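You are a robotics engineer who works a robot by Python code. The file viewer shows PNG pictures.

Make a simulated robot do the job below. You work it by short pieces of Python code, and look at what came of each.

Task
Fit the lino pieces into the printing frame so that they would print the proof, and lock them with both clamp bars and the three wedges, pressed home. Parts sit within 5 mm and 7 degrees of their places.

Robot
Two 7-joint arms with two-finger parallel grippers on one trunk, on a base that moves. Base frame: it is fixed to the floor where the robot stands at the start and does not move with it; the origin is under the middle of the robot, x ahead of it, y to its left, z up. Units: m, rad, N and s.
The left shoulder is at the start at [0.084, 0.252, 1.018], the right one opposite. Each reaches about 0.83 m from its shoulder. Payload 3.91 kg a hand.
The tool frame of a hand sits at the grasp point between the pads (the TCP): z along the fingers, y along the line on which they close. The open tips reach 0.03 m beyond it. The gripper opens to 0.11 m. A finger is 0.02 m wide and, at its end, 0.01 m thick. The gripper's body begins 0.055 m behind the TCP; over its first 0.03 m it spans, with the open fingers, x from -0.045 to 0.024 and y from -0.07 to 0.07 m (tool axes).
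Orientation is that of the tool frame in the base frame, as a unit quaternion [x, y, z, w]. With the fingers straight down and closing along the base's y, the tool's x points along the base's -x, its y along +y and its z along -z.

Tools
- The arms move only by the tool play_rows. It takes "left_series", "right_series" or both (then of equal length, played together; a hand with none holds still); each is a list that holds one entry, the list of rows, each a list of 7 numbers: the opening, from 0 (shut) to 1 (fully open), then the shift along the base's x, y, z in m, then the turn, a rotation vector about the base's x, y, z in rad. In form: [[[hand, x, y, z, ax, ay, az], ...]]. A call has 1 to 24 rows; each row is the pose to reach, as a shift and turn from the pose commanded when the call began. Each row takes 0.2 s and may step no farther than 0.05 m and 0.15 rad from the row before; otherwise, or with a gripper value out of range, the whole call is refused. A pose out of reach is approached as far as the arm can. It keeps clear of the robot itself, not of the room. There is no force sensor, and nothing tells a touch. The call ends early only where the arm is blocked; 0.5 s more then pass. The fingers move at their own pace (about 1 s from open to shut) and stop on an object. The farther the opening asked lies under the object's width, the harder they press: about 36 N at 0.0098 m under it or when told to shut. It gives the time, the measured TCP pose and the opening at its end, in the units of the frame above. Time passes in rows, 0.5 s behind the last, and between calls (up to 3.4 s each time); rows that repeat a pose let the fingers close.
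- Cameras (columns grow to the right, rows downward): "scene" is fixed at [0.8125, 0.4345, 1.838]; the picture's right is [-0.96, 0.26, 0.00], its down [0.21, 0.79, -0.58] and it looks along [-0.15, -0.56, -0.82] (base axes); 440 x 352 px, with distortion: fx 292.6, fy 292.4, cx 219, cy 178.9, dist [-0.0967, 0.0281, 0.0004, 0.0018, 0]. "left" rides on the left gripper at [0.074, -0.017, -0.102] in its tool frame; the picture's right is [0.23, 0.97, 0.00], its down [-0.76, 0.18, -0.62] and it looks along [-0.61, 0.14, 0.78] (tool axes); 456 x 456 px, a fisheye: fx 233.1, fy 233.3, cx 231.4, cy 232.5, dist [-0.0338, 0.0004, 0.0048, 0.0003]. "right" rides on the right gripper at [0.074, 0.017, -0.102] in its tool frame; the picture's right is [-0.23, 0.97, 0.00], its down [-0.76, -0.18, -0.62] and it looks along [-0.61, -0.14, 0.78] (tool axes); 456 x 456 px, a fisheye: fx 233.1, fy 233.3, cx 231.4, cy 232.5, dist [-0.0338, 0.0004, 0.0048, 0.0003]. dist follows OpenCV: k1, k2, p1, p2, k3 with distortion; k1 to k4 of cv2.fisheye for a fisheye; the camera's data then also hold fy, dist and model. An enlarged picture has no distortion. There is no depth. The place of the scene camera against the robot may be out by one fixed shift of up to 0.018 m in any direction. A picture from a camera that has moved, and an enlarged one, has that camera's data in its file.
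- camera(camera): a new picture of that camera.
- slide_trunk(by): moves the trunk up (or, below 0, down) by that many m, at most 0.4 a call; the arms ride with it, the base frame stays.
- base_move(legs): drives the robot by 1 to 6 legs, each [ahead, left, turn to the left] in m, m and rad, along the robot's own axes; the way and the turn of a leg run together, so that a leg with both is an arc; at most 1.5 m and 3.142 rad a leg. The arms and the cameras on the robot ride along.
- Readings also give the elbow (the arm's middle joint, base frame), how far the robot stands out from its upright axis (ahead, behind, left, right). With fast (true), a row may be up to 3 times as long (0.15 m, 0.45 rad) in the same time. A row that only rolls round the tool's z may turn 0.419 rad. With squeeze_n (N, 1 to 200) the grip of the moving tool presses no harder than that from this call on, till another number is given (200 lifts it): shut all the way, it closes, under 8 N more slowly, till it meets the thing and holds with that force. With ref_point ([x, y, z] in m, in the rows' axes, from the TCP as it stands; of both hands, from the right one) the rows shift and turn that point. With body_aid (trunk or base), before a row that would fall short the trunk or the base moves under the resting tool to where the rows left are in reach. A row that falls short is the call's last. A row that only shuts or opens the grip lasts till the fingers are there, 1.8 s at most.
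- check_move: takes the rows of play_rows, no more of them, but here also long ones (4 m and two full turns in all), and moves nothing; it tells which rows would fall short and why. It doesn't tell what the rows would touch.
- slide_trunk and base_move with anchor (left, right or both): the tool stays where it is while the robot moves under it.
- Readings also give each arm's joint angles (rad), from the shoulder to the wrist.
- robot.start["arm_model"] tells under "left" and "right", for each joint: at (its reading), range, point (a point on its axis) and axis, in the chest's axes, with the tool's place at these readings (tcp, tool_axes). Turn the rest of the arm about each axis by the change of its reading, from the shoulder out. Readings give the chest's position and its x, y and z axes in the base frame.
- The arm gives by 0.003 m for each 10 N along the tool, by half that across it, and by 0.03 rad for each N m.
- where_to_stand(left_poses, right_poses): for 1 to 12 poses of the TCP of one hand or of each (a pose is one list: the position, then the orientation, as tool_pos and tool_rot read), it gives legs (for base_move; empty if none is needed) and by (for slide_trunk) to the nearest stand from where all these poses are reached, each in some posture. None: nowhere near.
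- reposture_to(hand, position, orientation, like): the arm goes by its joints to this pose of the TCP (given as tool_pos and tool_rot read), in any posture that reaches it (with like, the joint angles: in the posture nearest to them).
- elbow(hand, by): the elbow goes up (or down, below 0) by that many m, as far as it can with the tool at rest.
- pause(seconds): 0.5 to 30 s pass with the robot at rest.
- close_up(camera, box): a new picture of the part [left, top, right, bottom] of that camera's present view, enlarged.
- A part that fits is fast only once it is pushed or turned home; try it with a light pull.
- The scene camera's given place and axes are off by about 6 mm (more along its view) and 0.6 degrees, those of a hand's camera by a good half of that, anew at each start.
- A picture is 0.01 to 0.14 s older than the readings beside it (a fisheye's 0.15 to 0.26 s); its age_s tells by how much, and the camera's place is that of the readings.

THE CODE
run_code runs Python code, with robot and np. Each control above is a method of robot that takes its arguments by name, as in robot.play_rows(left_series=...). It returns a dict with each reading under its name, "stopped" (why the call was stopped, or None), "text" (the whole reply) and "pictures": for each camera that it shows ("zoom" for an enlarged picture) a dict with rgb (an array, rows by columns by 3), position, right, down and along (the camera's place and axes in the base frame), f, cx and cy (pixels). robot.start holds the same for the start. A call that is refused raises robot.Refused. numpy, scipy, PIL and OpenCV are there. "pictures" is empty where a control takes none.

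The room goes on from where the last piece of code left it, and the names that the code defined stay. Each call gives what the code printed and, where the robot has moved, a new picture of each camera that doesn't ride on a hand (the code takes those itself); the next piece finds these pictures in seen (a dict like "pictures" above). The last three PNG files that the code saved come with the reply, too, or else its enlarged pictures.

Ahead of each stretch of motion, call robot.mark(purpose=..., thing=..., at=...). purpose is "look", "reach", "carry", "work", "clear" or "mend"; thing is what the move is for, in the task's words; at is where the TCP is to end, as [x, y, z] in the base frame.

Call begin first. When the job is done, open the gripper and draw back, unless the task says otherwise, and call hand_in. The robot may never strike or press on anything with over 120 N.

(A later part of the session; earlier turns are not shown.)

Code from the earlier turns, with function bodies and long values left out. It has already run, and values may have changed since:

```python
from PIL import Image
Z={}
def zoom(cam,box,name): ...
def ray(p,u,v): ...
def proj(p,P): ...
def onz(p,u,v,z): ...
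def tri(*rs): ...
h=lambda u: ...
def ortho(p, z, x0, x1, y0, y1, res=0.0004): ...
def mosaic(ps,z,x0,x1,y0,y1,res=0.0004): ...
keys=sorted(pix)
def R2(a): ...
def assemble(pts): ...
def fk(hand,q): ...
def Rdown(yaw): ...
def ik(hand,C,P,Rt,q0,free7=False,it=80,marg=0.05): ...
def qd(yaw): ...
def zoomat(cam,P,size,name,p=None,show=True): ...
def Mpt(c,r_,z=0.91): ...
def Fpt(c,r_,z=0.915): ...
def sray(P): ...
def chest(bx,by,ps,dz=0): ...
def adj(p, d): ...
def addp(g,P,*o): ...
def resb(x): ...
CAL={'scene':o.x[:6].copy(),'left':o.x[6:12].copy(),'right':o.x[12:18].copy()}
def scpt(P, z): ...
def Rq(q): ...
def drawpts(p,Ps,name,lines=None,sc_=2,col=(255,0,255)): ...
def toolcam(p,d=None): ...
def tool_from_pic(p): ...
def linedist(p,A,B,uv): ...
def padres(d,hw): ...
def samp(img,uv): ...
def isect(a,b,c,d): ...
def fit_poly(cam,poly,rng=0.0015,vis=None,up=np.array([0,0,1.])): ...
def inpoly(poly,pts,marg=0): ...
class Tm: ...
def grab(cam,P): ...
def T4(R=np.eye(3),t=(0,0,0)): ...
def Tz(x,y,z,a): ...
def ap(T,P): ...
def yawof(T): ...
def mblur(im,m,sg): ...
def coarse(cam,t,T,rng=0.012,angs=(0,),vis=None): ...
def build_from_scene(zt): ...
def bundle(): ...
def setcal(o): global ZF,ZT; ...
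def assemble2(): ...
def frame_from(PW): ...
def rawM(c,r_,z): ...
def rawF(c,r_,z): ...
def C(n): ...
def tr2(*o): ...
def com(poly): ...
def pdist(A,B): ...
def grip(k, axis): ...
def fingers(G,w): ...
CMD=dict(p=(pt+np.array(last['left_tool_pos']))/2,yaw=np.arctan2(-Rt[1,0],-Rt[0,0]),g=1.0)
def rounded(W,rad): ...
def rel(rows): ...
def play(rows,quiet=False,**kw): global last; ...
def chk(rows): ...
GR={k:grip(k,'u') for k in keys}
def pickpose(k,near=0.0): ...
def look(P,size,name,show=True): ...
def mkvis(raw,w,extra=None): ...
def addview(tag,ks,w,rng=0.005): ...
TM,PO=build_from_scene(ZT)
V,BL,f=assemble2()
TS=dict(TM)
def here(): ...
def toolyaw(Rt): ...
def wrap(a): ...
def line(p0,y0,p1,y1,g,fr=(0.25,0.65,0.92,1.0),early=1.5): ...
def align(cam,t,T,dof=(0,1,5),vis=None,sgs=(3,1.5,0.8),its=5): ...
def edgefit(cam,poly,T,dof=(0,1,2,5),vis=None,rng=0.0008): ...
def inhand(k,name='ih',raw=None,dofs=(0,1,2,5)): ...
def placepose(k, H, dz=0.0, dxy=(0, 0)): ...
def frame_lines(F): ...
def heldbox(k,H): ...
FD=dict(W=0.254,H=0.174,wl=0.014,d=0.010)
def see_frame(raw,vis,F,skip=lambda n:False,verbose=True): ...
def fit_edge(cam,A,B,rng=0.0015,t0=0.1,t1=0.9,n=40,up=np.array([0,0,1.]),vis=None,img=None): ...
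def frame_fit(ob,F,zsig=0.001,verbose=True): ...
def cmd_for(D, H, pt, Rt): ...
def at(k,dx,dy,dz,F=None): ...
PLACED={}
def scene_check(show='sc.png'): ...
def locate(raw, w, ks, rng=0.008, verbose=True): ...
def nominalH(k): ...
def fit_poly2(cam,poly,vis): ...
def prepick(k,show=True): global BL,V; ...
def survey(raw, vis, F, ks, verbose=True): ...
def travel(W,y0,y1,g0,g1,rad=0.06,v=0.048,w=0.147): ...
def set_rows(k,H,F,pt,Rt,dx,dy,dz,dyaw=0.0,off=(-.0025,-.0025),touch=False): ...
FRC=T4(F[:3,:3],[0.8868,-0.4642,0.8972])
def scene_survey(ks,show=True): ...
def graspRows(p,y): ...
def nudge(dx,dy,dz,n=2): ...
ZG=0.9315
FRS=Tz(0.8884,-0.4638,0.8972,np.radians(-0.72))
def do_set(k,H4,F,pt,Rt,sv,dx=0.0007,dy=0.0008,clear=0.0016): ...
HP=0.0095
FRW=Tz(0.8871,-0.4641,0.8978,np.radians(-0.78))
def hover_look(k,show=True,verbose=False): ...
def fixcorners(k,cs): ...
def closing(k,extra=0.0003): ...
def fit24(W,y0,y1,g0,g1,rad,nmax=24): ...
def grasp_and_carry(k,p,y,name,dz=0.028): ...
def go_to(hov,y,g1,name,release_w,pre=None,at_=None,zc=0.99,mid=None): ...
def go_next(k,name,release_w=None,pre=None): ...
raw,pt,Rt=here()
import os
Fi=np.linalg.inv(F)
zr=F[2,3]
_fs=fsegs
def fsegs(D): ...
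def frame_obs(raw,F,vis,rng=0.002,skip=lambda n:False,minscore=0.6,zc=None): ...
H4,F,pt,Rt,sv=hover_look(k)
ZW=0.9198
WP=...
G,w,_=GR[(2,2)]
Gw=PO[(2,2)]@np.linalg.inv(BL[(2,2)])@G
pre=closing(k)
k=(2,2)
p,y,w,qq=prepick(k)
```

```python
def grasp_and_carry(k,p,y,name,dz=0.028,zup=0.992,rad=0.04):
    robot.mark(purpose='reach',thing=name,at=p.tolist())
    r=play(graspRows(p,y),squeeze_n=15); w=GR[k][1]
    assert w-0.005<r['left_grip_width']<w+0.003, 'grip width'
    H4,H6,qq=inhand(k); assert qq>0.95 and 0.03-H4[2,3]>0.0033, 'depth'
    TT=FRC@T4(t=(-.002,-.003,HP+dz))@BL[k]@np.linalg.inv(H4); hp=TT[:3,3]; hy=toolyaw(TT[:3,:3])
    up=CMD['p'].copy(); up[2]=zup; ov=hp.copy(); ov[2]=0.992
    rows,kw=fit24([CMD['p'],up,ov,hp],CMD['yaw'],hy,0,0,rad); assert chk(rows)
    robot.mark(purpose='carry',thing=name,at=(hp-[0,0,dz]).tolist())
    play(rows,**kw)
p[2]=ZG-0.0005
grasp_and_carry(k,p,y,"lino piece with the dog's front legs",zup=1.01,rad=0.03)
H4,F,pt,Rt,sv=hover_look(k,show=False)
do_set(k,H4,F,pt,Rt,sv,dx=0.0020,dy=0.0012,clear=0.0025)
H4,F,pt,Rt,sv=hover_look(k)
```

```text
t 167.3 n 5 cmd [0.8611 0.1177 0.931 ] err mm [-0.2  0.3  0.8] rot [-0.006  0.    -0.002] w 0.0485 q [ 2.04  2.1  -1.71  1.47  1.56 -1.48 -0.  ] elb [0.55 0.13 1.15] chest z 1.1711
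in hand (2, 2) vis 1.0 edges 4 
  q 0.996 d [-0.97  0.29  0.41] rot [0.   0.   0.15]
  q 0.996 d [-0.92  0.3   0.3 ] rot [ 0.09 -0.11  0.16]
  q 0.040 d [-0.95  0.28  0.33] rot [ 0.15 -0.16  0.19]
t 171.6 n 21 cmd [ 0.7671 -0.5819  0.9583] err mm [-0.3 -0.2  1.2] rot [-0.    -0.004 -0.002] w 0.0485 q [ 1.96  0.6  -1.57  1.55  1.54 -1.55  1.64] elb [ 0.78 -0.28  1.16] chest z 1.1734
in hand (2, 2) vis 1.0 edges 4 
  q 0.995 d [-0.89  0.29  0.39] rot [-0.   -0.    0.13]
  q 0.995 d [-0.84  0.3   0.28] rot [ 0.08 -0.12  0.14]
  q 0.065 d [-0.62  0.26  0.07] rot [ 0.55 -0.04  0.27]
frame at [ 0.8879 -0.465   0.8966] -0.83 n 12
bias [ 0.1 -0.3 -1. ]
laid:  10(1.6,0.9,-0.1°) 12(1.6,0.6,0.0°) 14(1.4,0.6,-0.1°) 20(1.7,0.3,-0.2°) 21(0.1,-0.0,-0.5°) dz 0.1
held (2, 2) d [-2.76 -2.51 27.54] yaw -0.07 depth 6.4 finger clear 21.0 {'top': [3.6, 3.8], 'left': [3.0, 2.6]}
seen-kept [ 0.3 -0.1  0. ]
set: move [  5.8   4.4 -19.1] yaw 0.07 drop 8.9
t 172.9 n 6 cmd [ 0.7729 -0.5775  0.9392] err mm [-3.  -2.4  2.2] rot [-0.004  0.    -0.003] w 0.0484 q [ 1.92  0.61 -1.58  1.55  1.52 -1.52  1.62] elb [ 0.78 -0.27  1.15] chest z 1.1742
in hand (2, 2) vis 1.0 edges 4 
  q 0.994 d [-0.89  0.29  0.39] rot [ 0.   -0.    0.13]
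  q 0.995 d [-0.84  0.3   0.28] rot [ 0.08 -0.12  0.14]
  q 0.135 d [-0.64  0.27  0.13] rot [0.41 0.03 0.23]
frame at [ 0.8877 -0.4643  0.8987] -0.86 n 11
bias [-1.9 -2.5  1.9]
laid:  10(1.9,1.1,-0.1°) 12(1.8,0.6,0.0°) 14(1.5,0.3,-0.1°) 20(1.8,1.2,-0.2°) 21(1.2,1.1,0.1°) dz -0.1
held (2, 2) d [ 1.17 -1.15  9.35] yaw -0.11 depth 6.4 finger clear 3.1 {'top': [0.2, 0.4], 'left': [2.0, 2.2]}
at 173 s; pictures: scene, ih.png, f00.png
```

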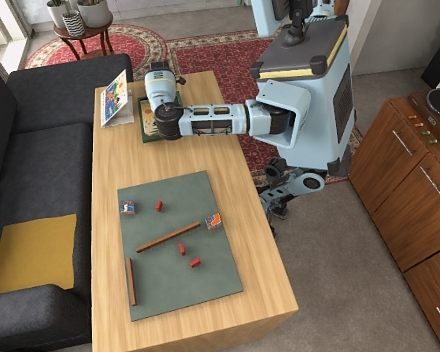

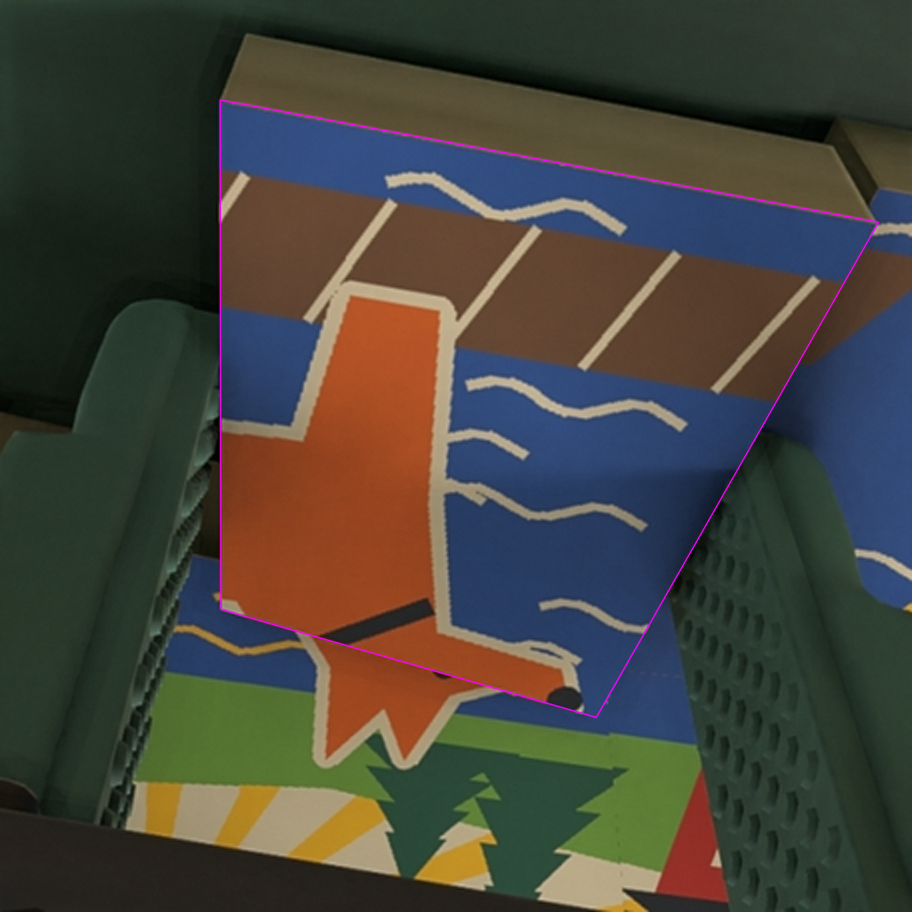

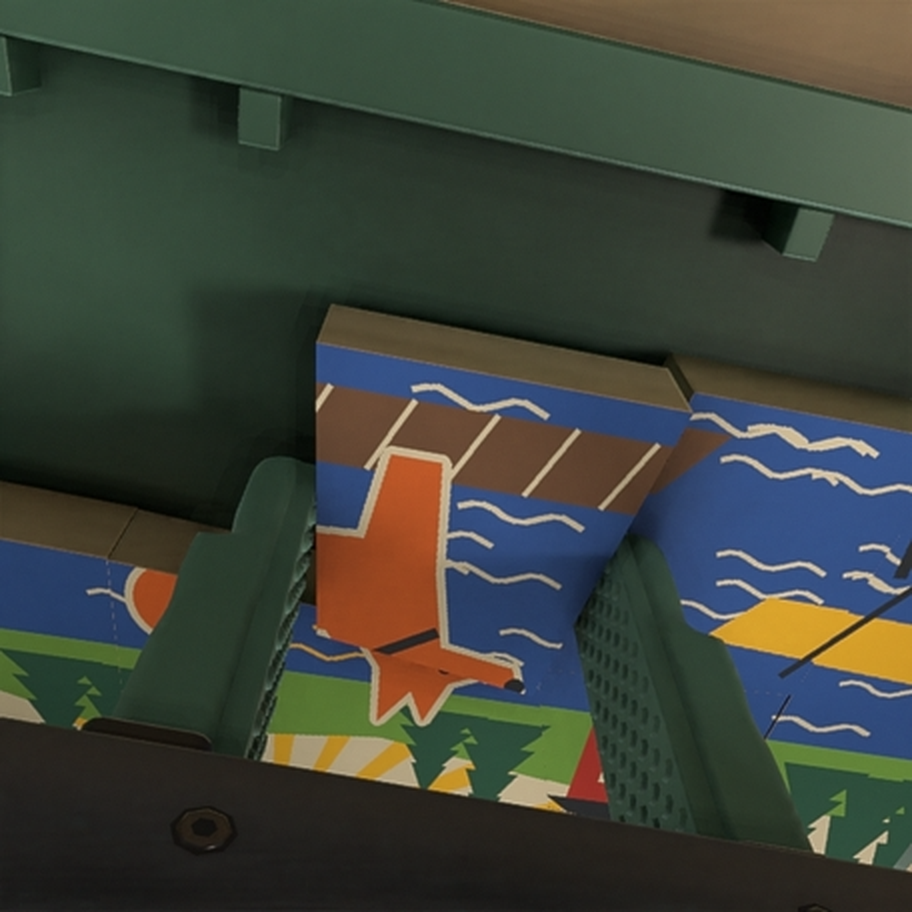

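```python
pre=closing(k)
PLACED[k]=BL[k]
go_next((2,3),"lino piece with the dog's hind legs",release_w=0.0506,pre=pre)
scene_survey([(1,1),(1,2),(1,3),(2,0),(2,1),(2,2)])
k=(2,3); p,y,w,qq=prepick(k)
```

```text
closing [0.  2.3 0. ]
t 178.8 n 24 cmd [ 0.7053 -0.0049  0.964 ] err mm [0.2 0.7 1. ] rot [-0.002  0.002 -0.   ] w 0.0559 q [ 2.04  2.48 -1.62  2.3   1.53 -1.59 -2.39] elb [0.43 0.14 1.15] chest z 1.1733
 scene (1, 1) q 0.99 d [ 0.5 -0.7] yaw -0.1
 scene (1, 2) q 0.98 d [ 0.6 -1. ] yaw 0.1
 scene (1, 3) q 0.97 d [ 0.6 -0.9] yaw 0.1
 scene (2, 0) q 0.98 d [ 0.5 -0.7] yaw -0.0
 scene (2, 1) q 0.98 d [ 0.4 -0.7] yaw 0.2
 scene (2, 2) q 0.99 d [-0.7 -1. ] yaw 0.2
(2, 3) q 0.99 vis 1.0 d4 [-2.8  1.4 -1.4] bias [1.1 2.1 0.3] edge [0.9  0.83 0.97 0.83] dpoly [[-0.0, 0.1], [0.1, -0.4], [0.1, -0.5], [0.0, -0.0]]
grip cmd [ 0.7018 -0.0063  0.9293] move [ -3.5  -1.4 -34.7] -0.1 w 0.041 block [227.6 148.5]
at 179 s; pictures: scene, sc.png, pick.png
```

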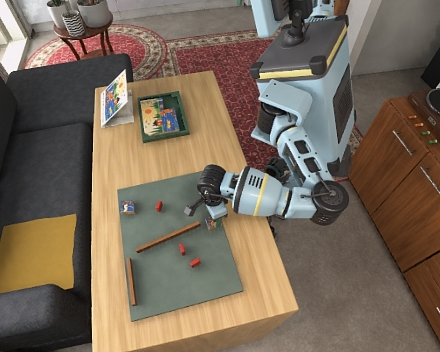

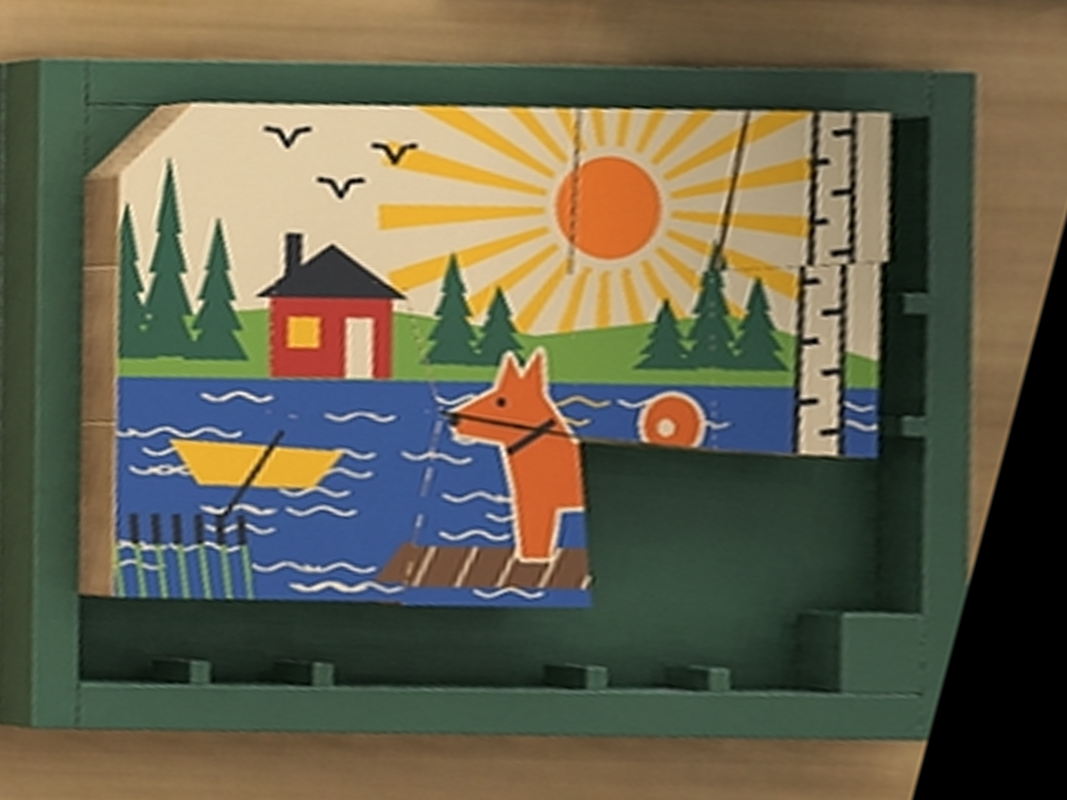

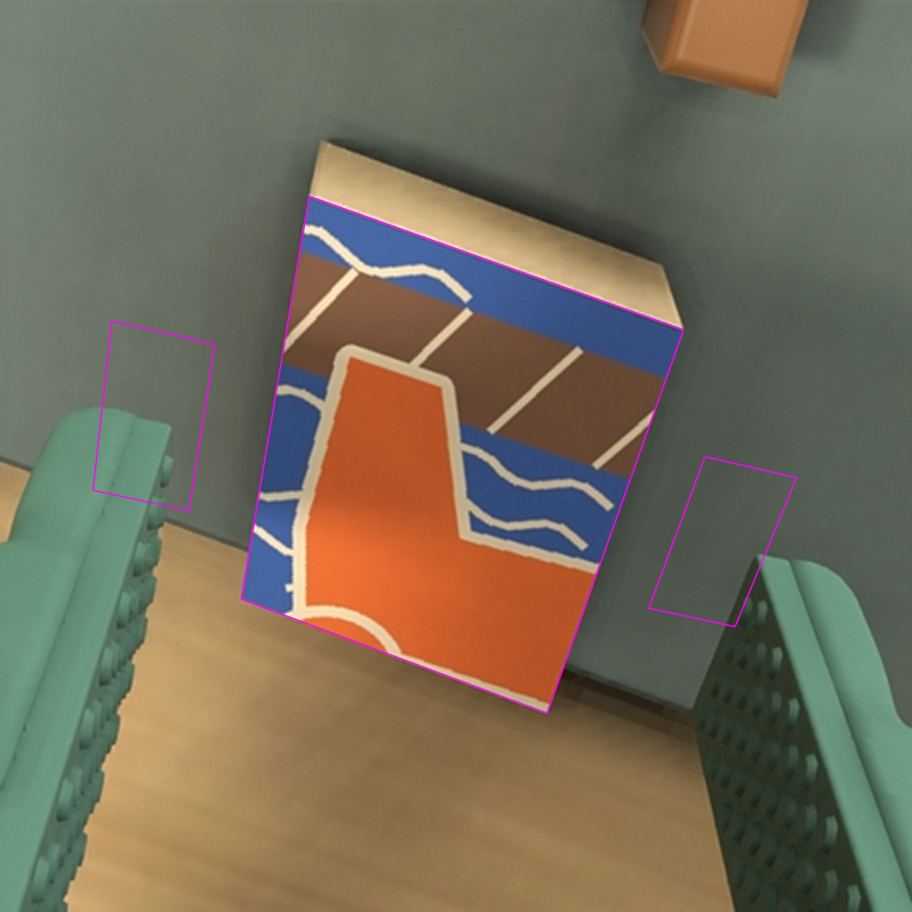

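```python
p[2]=ZG-0.0002
grasp_and_carry(k,p,y,"lino piece with the dog's hind legs")
H4,F,pt,Rt,sv=hover_look(k,show=False)
do_set(k,H4,F,pt,Rt,sv,dx=0.0018,dy=0.0014,clear=0.0025)
H4,F,pt,Rt,sv=hover_look(k)
```

```text
t 181.1 n 5 cmd [ 0.7018 -0.0063  0.9313] err mm [-0.  -0.2  0.4] rot [-0.002  0.002  0.002] w 0.0397 q [ 2.05  2.48 -1.73  2.31  1.46 -1.51 -2.38] elb [0.43 0.14 1.15] chest z 1.1709
in hand (2, 3) vis 1.0 edges 4 
  q 0.986 d [ 0.67 -0.01  0.07] rot [-0.   -0.   -0.32]
  q 0.986 d [ 0.61 -0.04 -0.06] rot [-0.    0.16 -0.33]
  q 0.519 d [ 0.58 -0.07 -0.2 ] rot [-0.31  0.16 -0.18]
t 186.2 n 24 cmd [ 0.7598 -0.6264  0.9586] err mm [-0.2 -0.2  0.2] rot [ 0.    -0.006  0.001] w 0.0399 q [ 1.95  0.46 -1.56  1.39  1.53 -1.56  1.77] elb [ 0.76 -0.32  1.15] chest z 1.1734
in hand (2, 3) vis 1.0 edges 4 
  q 0.987 d [ 0.69 -0.01  0.05] rot [ 0.    0.   -0.32]
  q 0.987 d [ 0.65 -0.03 -0.04] rot [ 0.08  0.11 -0.35]
  q 0.432 d [ 0.67 -0.04 -0.09] rot [-0.07  0.18 -0.23]
frame at [ 0.8876 -0.4641  0.8992] -0.89 n 11
bias [1.3 0.7 0.1]
laid:  10(1.6,1.1,-0.1°) 13(1.5,1.0,-0.1°) 14(1.2,0.8,-0.1°) 20(1.6,1.1,-0.1°) 21(1.5,1.1,0.1°) 22(0.3,0.9,0.1°) dz 0.1
held (2, 3) d [-1.22 -2.55 26.13] yaw 0.07 depth 6.1 finger clear 19.9 {'top': [2.4, 2.4], 'left': [3.2, 3.3]}
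seen-kept [-1.3  0.1  1.4]
set: move [  5.1   4.6 -18.8] yaw -0.07 drop 8.6
t 187.5 n 6 cmd [ 0.7648 -0.6218  0.9398] err mm [-2.2 -1.6  1.2] rot [-0.002 -0.     0.002] w 0.0399 q [ 1.93  0.47 -1.58  1.39  1.53 -1.52  1.76] elb [ 0.77 -0.32  1.15] chest z 1.1732
in hand (2, 3) vis 1.0 edges 4 
  q 0.985 d [ 0.69 -0.    0.05] rot [-0.    0.   -0.32]
  q 0.985 d [ 0.64 -0.03 -0.06] rot [ 0.1   0.13 -0.36]
  q 0.309 d [ 0.64 -0.05 -0.11] rot [-0.26  0.09 -0.2 ]
frame at [ 0.888  -0.4626  0.8987] -0.86 n 11
bias [-1.1 -0.7  1. ]
laid:  13(1.6,0.7,-0.2°) 14(1.2,0.6,-0.1°) 20(1.7,1.3,-0.2°) 21(1.8,1.3,0.1°) 22(1.0,1.3,0.1°) dz -0.1
held (2, 3) d [ 0.8  -0.87  8.64] yaw 0.1 depth 6.0 finger clear 2.7 {'top': [0.7, 0.5], 'left': [2.0, 2.1]}
at 188 s; pictures: scene, ih.png, f00.png
```

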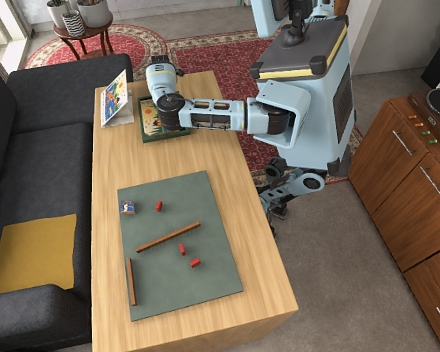

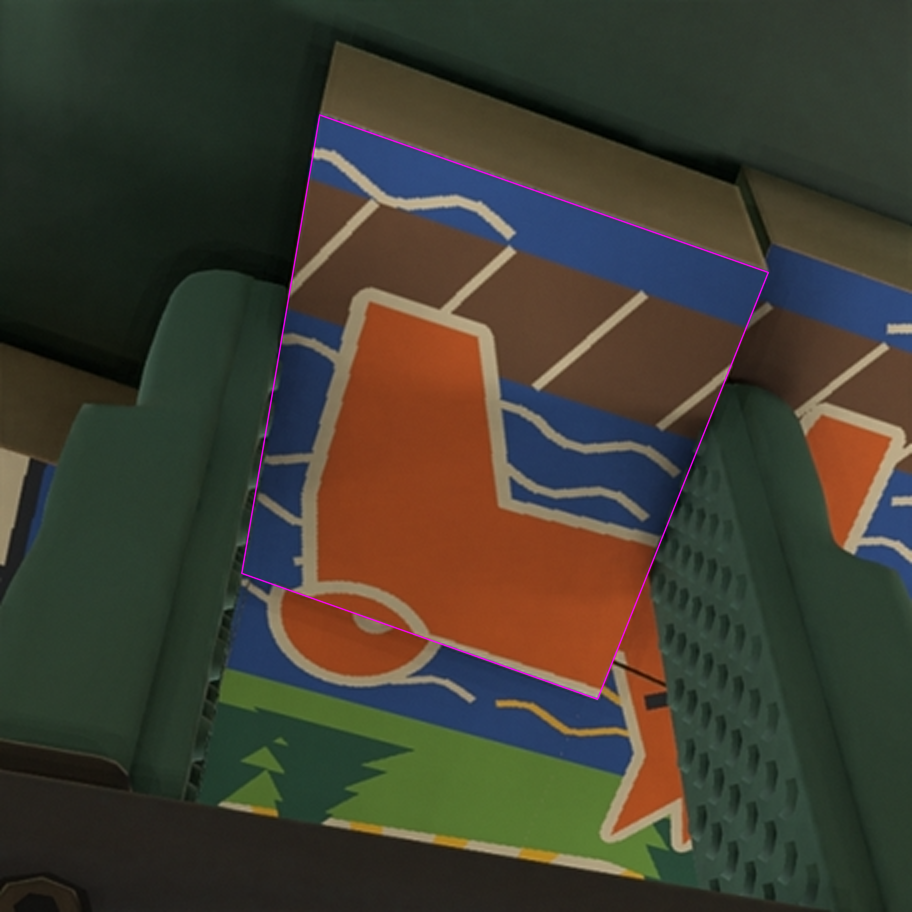

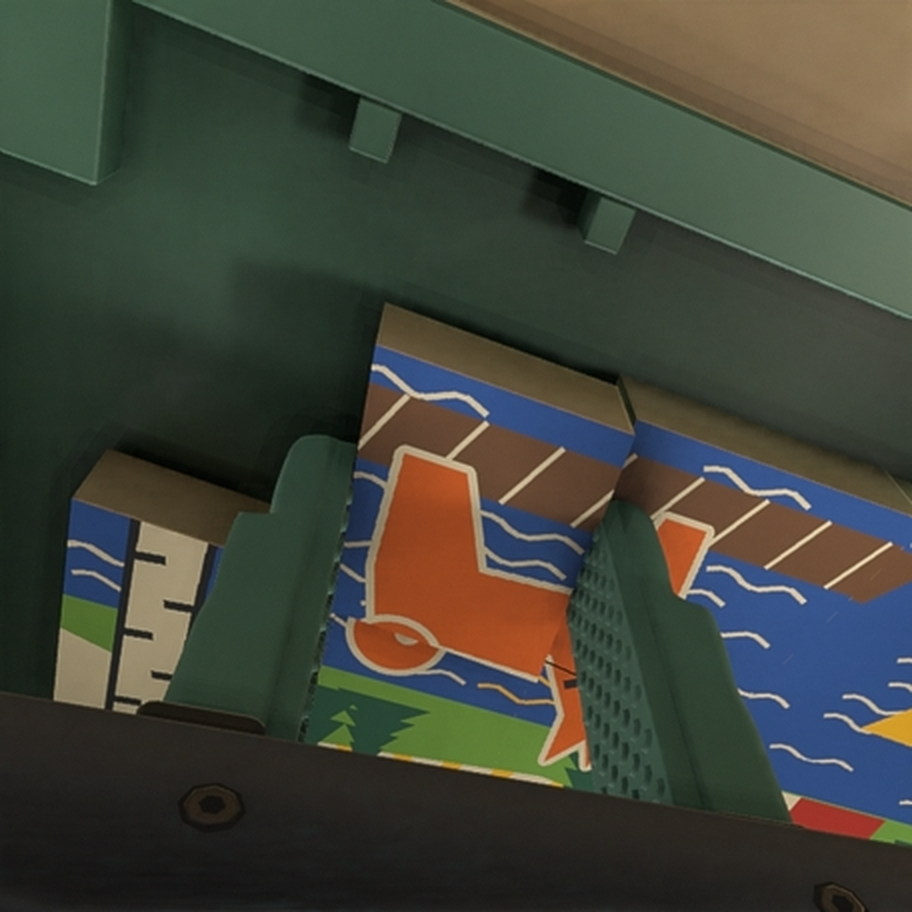

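```python
Fi=np.linalg.inv(F); zr=F[2,3]
for nm,n,uv in [('rib4 R','f00',(349,152)),('rib4 L','f00',(387,163)),('rib3 R','f00',(584,243)),('rib3 L','f00',(618,254)),('blk','f00',(97,185))]:
    print(nm,(ap(Fi,onz(C(n),h(uv[0]),h(uv[1]),zr))*1000).round(1))
pre=closing(k)
PLACED[k]=BL[k]
go_next((2,4),"lino piece with the foot of the birch",release_w=0.041,pre=pre)
scene_survey([(1,3),(1,4),(2,0),(2,1),(2,2),(2,3)])
k=(2,4); p,y,w,qq=prepick(k)
```

```text
rib4 R [-166.7 -195.9    0. ]
rib4 L [-167.2 -190.3    0. ]
rib3 R [-167.  -158.7    0. ]
rib3 L [-167.3 -153.1    0. ]
blk [-150.2 -230.     0. ]
closing [0.  2.3 0. ]
t 192.0 n 20 cmd [ 0.9912 -0.1455  0.964 ] err mm [-0.9  3.   0.8] rot [ 0.004 -0.002  0.002] w 0.0607 q [ 1.83  1.48 -1.44  1.34  1.56 -1.55  2.09] elb [0.72 0.   1.16] chest z 1.1756
 scene (1, 3) q 0.97 d [ 0.6 -0.6] yaw 0.1
 scene (1, 4) q 0.99 d [ 0.3 -0.9] yaw -0.6
 scene (2, 0) q 0.98 d [ 0.5 -0.7] yaw -0.0
 scene (2, 1) q 0.98 d [ 0.5 -0.7] yaw 0.2
 scene (2, 2) q 0.99 d [ 0.  -0.6] yaw 0.0
 scene (2, 3) q 0.99 d [ 0.1 -1. ] yaw -0.3
(2, 4) q 0.991 vis 1.0 d4 [-0.7  1.1 -1.3] bias [ 1.7  0.9 -1.5] edge [0.8  0.   0.92 0.89] dpoly [[0.0, 0.3], [0.0, 0.2], [0.0, 0.1], [0.4, 0.0]]
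grip cmd [ 0.9891 -0.1448  0.9312] move [ -2.1   0.7 -32.8] -0.1 w 0.0466 block [227.6 148.5]
at 192 s; pictures: scene, sc.png, pick.png
```

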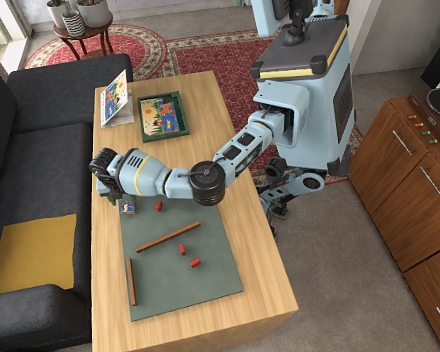

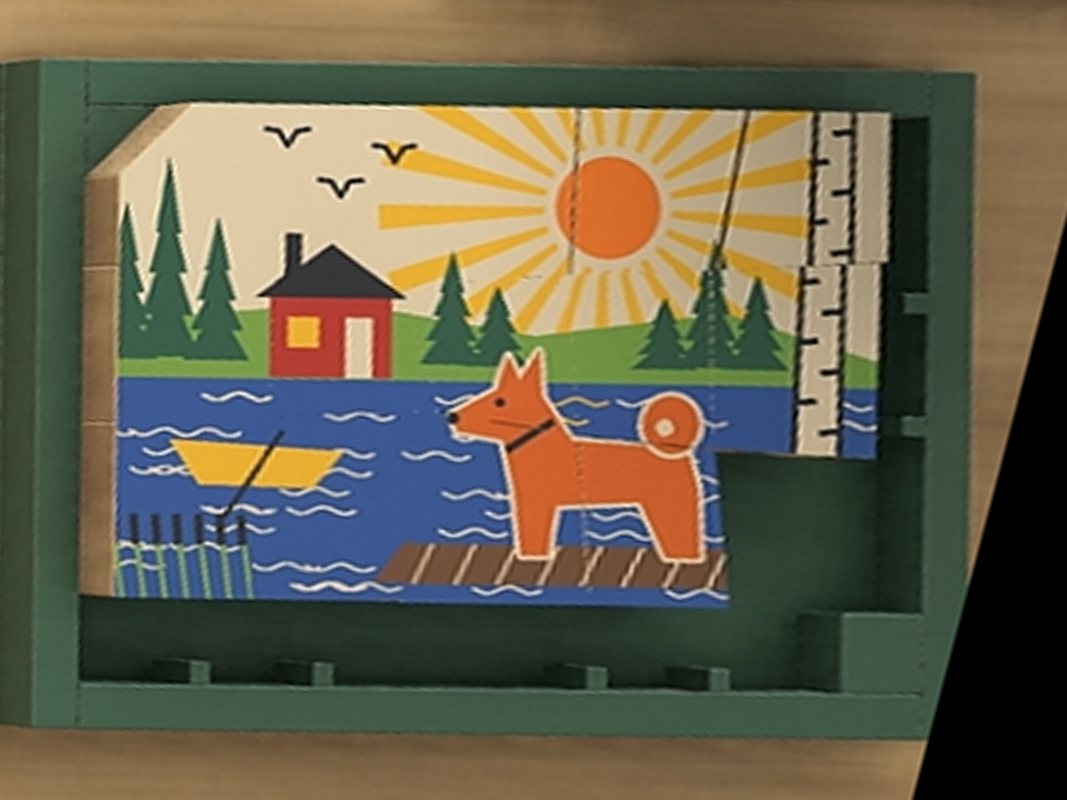

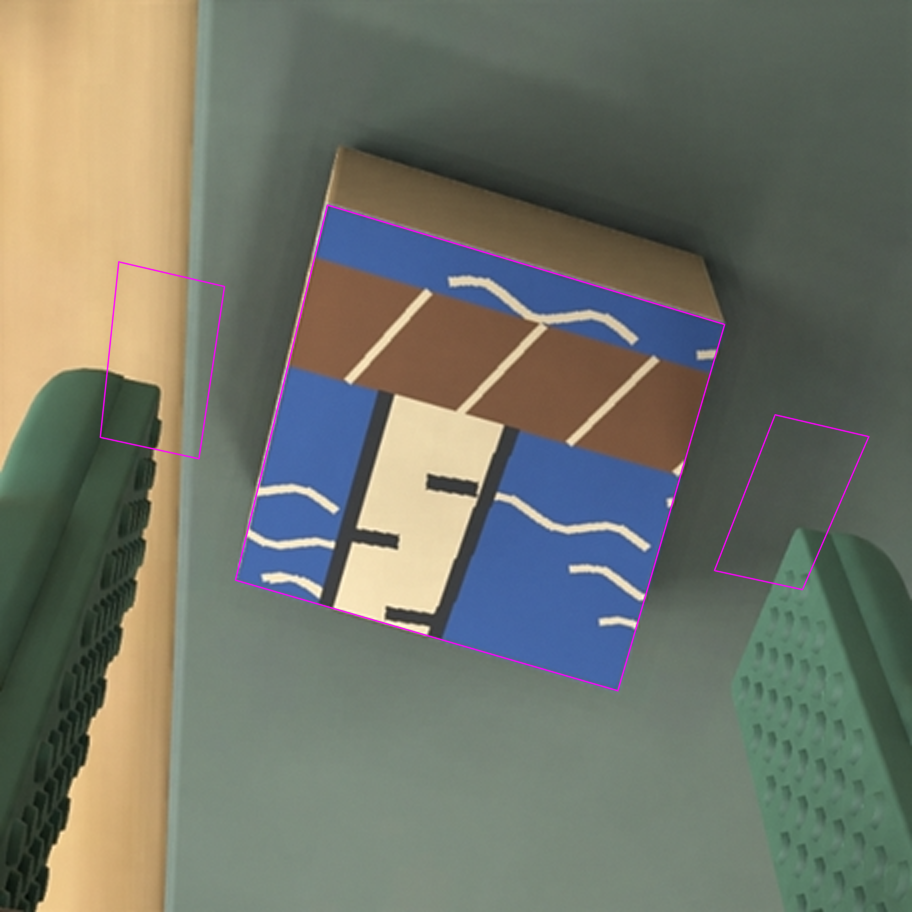

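```python
p[2]=ZG
grasp_and_carry(k,p,y,"lino piece with the foot of the birch")
H4,F,pt,Rt,sv=hover_look(k,show=False)
dep=0.03-H4[2,3]
c=BL[k][:3,3]; seen_=ap(F,c)+np.array([0.0012,0.0007,-0.0004]); kept=ap(FRS,c)+pt-CMD['p']; Fb=F.copy(); Fb[:3,3]+=0.4*seen_+0.6*kept-ap(F,c); print((seen_-kept)*1000)
p1,y1=cmd_for(at(k,-0.0022,-0.0022,max(dep+0.0025,0.0118),Fb),H4,pt,Rt); p2,_=cmd_for(at(k,0.0018,0.0014,dep+0.0025,Fb),H4,pt,Rt)
m=p1*.35+p2*.65; m[2]=p1[2]*.7+p2[2]*.3
play(line(CMD['p'],CMD['yaw'],p1,y1,0,fr=(0.35,0.8,0.98))+[[0,*m,y1],[0,*p2,y1],[0,*p2,y1]])
H4,F,pt,Rt,sv=hover_look(k)
```

```text
t 194.3 n 5 cmd [ 0.9891 -0.1448  0.9315] err mm [-0.5 -0.2  0.2] rot [ 0.004 -0.002  0.003] w 0.0453 q [ 1.76  1.48 -1.46  1.33  1.57 -1.46  2.1 ] elb [0.72 0.   1.16] chest z 1.1756
in hand (2, 4) vis 1.0 edges 4 
  q 0.986 d [-0.11  1.26  0.43] rot [ 0.   -0.   -0.15]
  q 0.986 d [-0.1   1.26  0.42] rot [ 0.02  0.08 -0.11]
  q 0.720 d [-0.05  1.11  0.61] rot [-0.01  0.45  0.13]
t 198.1 n 18 cmd [ 0.7516 -0.6705  0.9583] err mm [-0.   0.8  0.3] rot [ 0.    -0.002  0.004] w 0.0453 q [ 1.9   0.31 -1.48  1.21  1.47 -1.61  1.68] elb [ 0.74 -0.36  1.14] chest z 1.1742
in hand (2, 4) vis 1.0 edges 4 
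  q 0.996 d [-0.1   1.22  0.44] rot [-0.    0.   -0.14]
  q 0.996 d [-0.09  1.16  0.54] rot [-0.1   0.16 -0.07]
  q 0.207 d [-0.03  0.97  0.75] rot [-0.07  0.26 -0.03]
frame at [ 0.8877 -0.4654  0.8986] -0.94 n 10
bias [0.5 0.1 0.1]
laid:  10(1.6,0.8,-0.1°) 11(1.6,1.0,-0.0°) 14(1.1,1.1,-0.7°) 20(1.6,0.8,-0.1°) 21(1.6,0.8,0.1°) 22(1.1,1.0,0.2°) 23(1.1,0.8,-0.4°) dz -0.4
held (2, 4) d [-1.93 -1.98 26.75] yaw 0.17 depth 6.4 finger clear 20.7 {'top': [3.3, 2.4], 'left': [2.6, 2.2]}
[-0.79344314 -0.52933334  0.86405054]
t 199.4 n 6 cmd [ 0.7571 -0.6662  0.9395] err mm [-2.5 -1.3  1.9] rot [-0.     0.002 -0.003] w 0.0453 q [ 1.87  0.32 -1.48  1.2   1.45 -1.58  1.66] elb [ 0.74 -0.36  1.13] chest z 1.1736
in hand (2, 4) vis 1.0 edges 4 
  q 0.995 d [-0.1   1.23  0.42] rot [ 0.   -0.   -0.14]
  q 0.995 d [-0.09  1.17  0.53] rot [-0.1   0.15 -0.07]
  q 0.224 d [-0.05  1.06  0.63] rot [-0.02  0.34  0.06]
frame at [ 0.8876 -0.4643  0.8985] -0.88 n 9
bias [-1.  -0.1  1.4]
laid:  20(1.7,1.5,-0.1°) 21(1.6,1.4,0.1°) 22(1.2,1.6,0.0°) 23(1.1,1.3,-0.5°) dz 0.0
held (2, 4) d [1.8  1.11 9.3 ] yaw -0.39 depth 6.4 finger clear 2.9 {'left': [0.3, 0.2]}
at 199 s; pictures: scene, ih.png, f00.png
```

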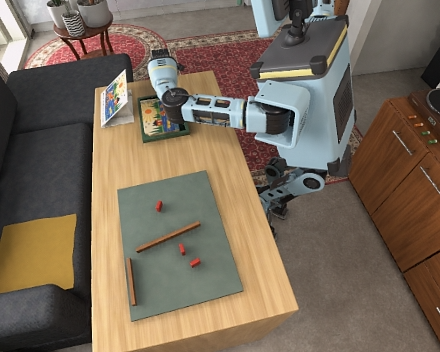

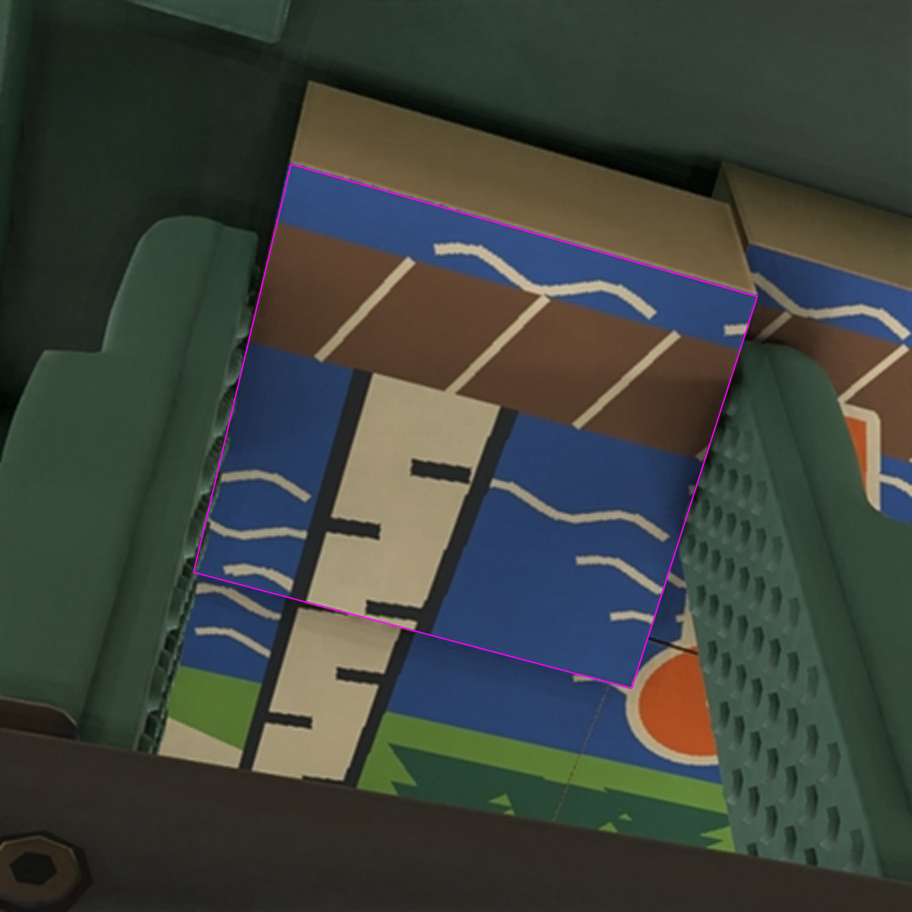

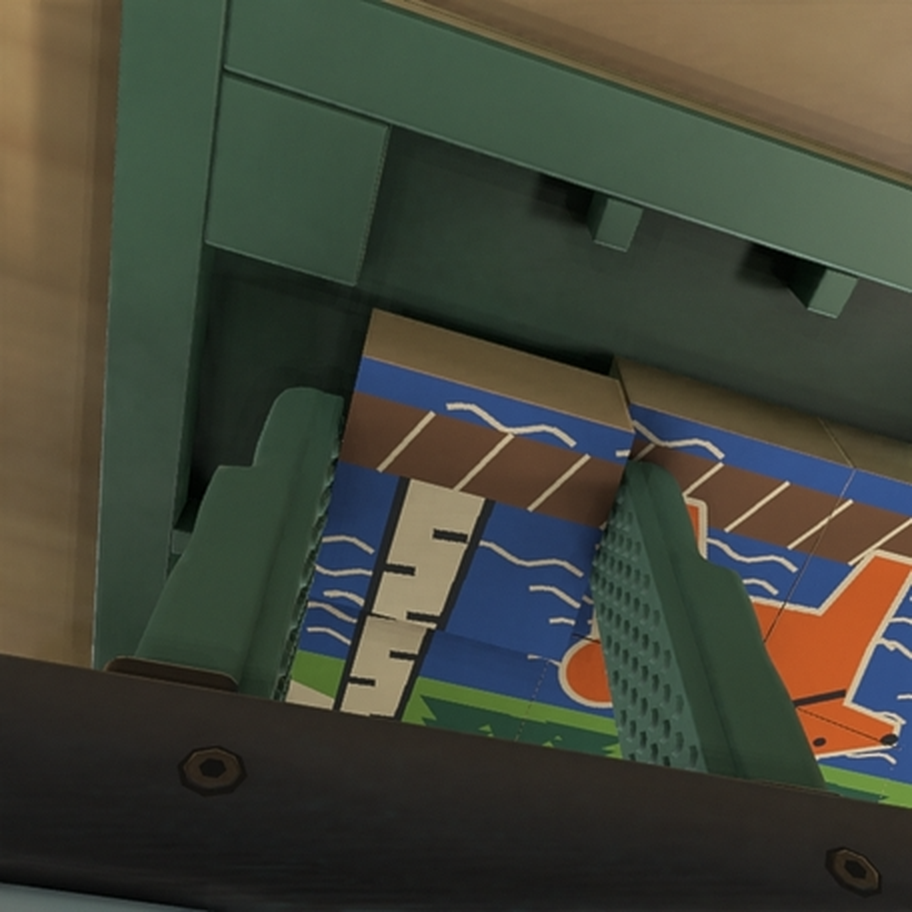

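```python
def planez(k):
    cam=C('h%d%d'%k); s,T_=coarse(cam,TS[k],PO[k],0.009); T_,q4,_=align(cam,TS[k],T_,dof=(0,1,2,5)); return cam,T_
cam,T_=planez((0,3)); zt=T_[2,3]
b=onz(cam,h(694),h(704),zt-0.02); print('bar height',tri(ray(cam,h(706),h(793)),(b,np.array([0,0,1.])))[0][2]-(zt-0.02))
for hb in (0.016,0.018,0.02): print(hb,np.linalg.norm(onz(cam,h(706),h(793),zt-.02+hb)-onz(cam,h(732),h(852),zt-.02+hb)))
cam,T_=planez((2,3)); zt=T_[2,3]; off=T_[:3,3]-PO[(2,3)][:3,3]
for uv,sv_ in [((779,97),(372,189)),((660,70),(385,222))]:
    o_,d_=ray(cam,h(uv[0]),h(uv[1])); print('bar corner',tri((o_-off,d_),ray(C('m3'),h(sv_[0]),h(sv_[1]))),PO[(2,3)][2,3])
cam,T_=planez((2,2)); off=T_[:3,3]-PO[(2,2)][:3,3]
for uv,sv_ in [((555,72),(472,452)),((686,53),(494,496)),((138,249),(351,311))]:
    o_,d_=ray(cam,h(uv[0]),h(uv[1])); print('wedge corner',tri((o_-off,d_),ray(C('w2'),h(sv_[0]),h(sv_[1]))))
for n in ['h22','h03']: Image.fromarray(Z[n]['rgb']).resize((912,912),Image.LANCZOS).save(n+'x.png')
Image.fromarray(Z['v4_22']['rgb'][20:200,90:456]).resize((1464,720),Image.LANCZOS).save('wx.png')
```

```text
bar height 0.02020410984438803
0.016 0.011379543683043874
0.018 0.011244405155647211
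0.02 0.011109266628250215
bar corner (array([ 0.75608163, -0.01955288,  0.90562688]), [0.0003, 0.0003]) 0.9069810162216351
bar corner (array([ 0.75458139, -0.00668839,  0.90944324]), [0.0007, 0.0007]) 0.9069810162216351
wedge corner (array([0.81563586, 0.12097904, 0.91820871]), [0.0002, 0.0002])
wedge corner (array([0.81280061, 0.13215767, 0.91919014]), [0.0, 0.0])
wedge corner (array([0.83496473, 0.08368169, 0.92043071]), [0.0, 0.0])
at 199 s; pictures: h22x.png, h03x.png, wx.png
```

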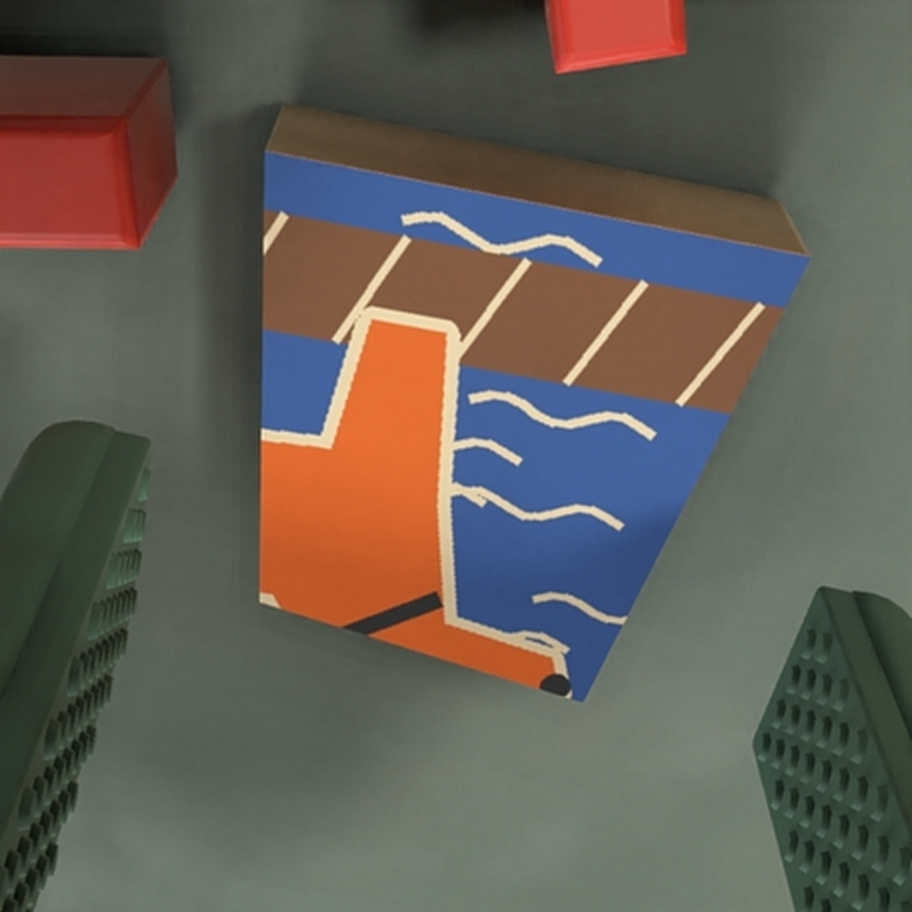

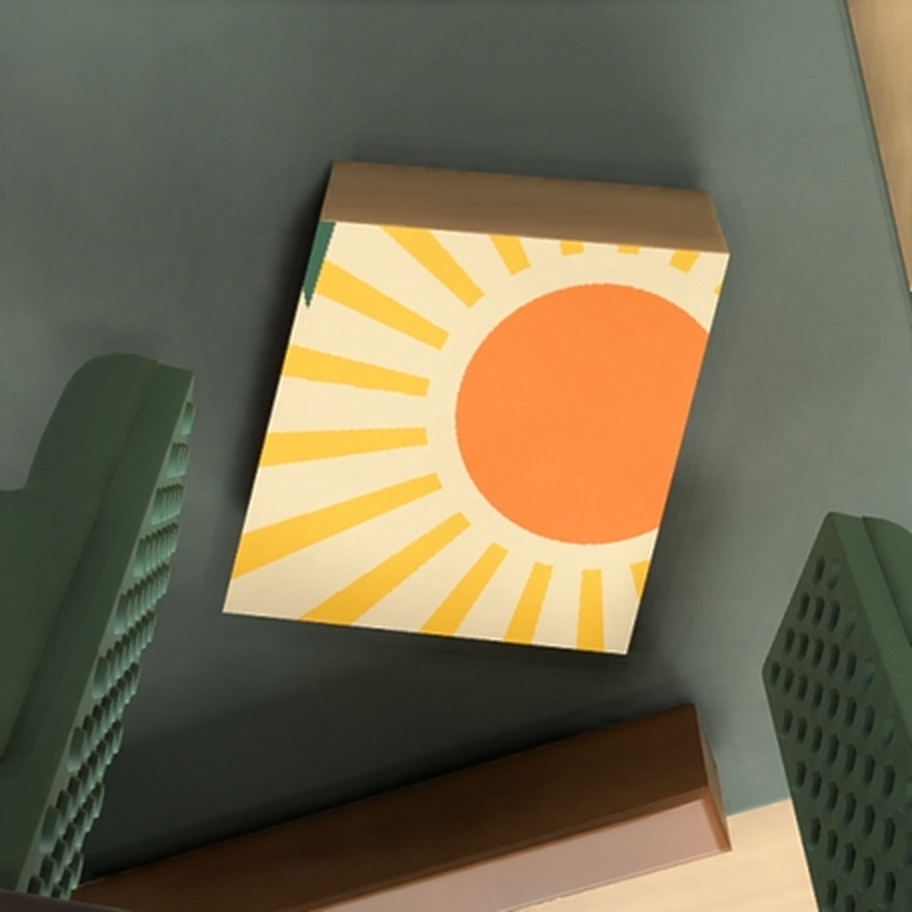

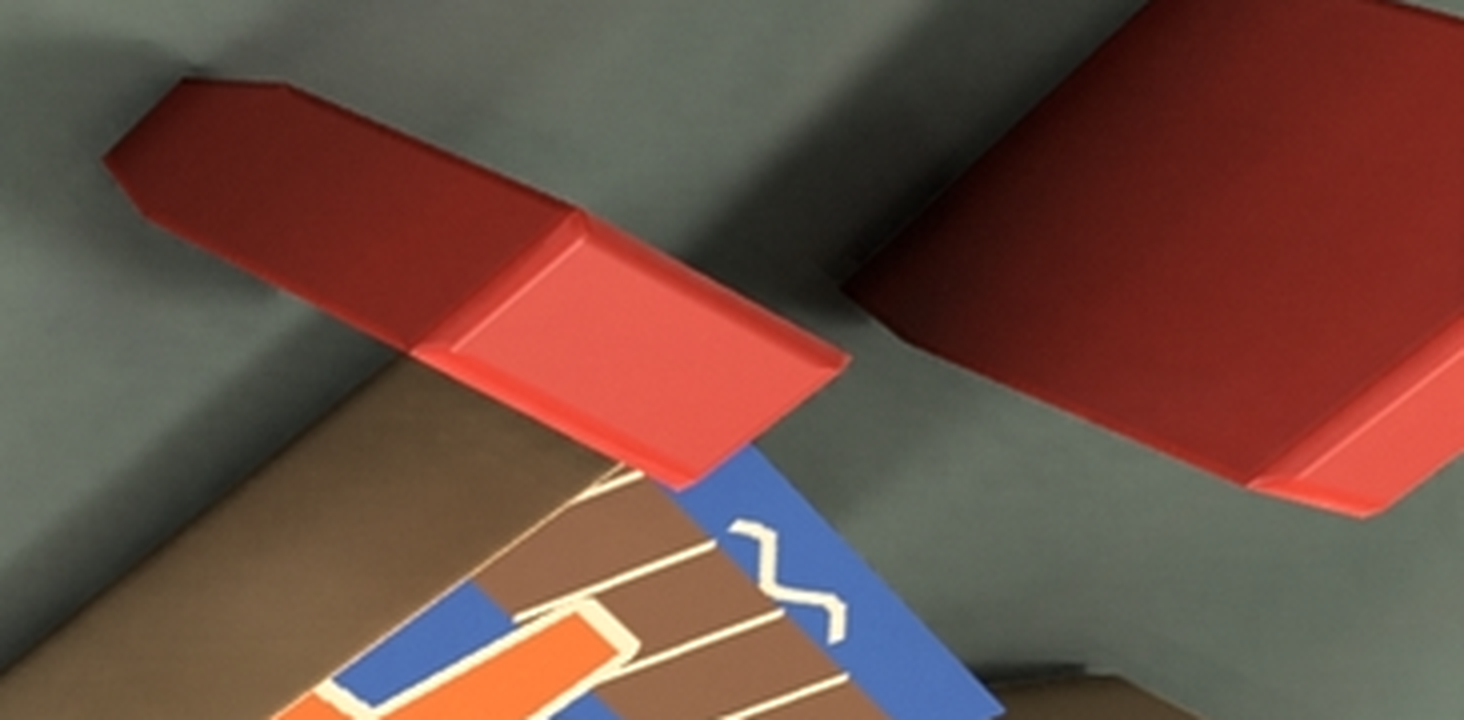

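```python
ZB=0.9062
BP={'short':np.array([rawM(c,r_,ZB) for c,r_ in [(194,50),(576,49),(576,79),(193,80)]]),'long':np.array([rawM(c,r_,ZB) for c,r_ in [(615,139),(646,133),(761,708),(731,714)]])}
def barpose(P):
    u,s,vt=np.linalg.svd(P[:,:2]-P[:,:2].mean(0)); d=vt[0]; t=(P[:,:2]-P[:,:2].mean(0))@d
    return P.mean(0),np.arctan2(d[1],d[0])%np.pi,np.abs(t).mean()*2
for n in BP: print(n,barpose(BP[n]))
PLACED[k]=BL[k]
c,a_,L=barpose(BP['short']); g=np.array([c[0]-0.002,c[1]-0.001,0.9320])
go_to(g+[0,0,0.032],a_,0.030/0.11,'short clamp bar',0.0466,at_=g)
scene_survey(keys)
raw,pt,Rt=here(); print(pt-CMD['p'])
q=zoomat('left',c+[0,-0.03,0],200,'hb',p=raw,show=False); drawpts(adj(q,CAL['left']),[],'hb.png',lines=[BP['short']]);
```

```text
short (array([1.00645216, 0.12705192, 0.9062    ]), np.float64(1.5749425103407408), np.float64(0.14849715013614367))
long (array([0.86687719, 0.00882648, 0.9062    ]), np.float64(0.20078622998324613), np.float64(0.22829712216678436))
t 204.7 n 24 cmd [1.0045 0.1261 0.964 ] err mm [-0.8  1.3  2.1] rot [ 0.001  0.001 -0.004] w 0.0298 q [ 1.65  1.48 -1.23  0.43  1.54 -1.55  1.27] elb [0.72 0.01 1.16] chest z 1.1783
 scene (0, 0) q 0.99 d [ 0.7 -0.8] yaw 0.1
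 scene (0, 1) q 0.97 d [ 0.5 -0.7] yaw -0.1
 scene (0, 2) q 0.98 d [ 0.5 -0.8] yaw -0.1
 scene (0, 3) q 0.98 d [ 0.6 -1.8] yaw -0.1
 scene (0, 4) q 0.99 d [ 0.5 -3.5] yaw -0.0
 scene (1, 0) q 0.99 d [ 0.6 -0.6] yaw -0.0
 scene (1, 1) q 0.99 d [ 0.5 -0.6] yaw -0.0
 scene (1, 2) q 0.98 d [ 0.5 -0.6] yaw -0.0
 scene (1, 3) q 0.97 d [ 0.6 -0.6] yaw 0.1
 scene (1, 4) q 0.99 d [ 0.5 -1. ] yaw -0.2
 scene (2, 0) q 0.98 d [ 0.5 -0.7] yaw -0.0
 scene (2, 1) q 0.98 d [ 0.5 -0.7] yaw 0.2
 scene (2, 2) q 0.99 d [ 0.1 -0.6] yaw -0.0
 scene (2, 3) q 0.99 d [ 0.3 -0.6] yaw 0.1
 scene (2, 4) q 0.99 d [-0.7 -1.2] yaw -0.2
[0.00147778 0.00069557 0.00021289]
at 205 s; pictures: scene, sc.png, hb.png
```

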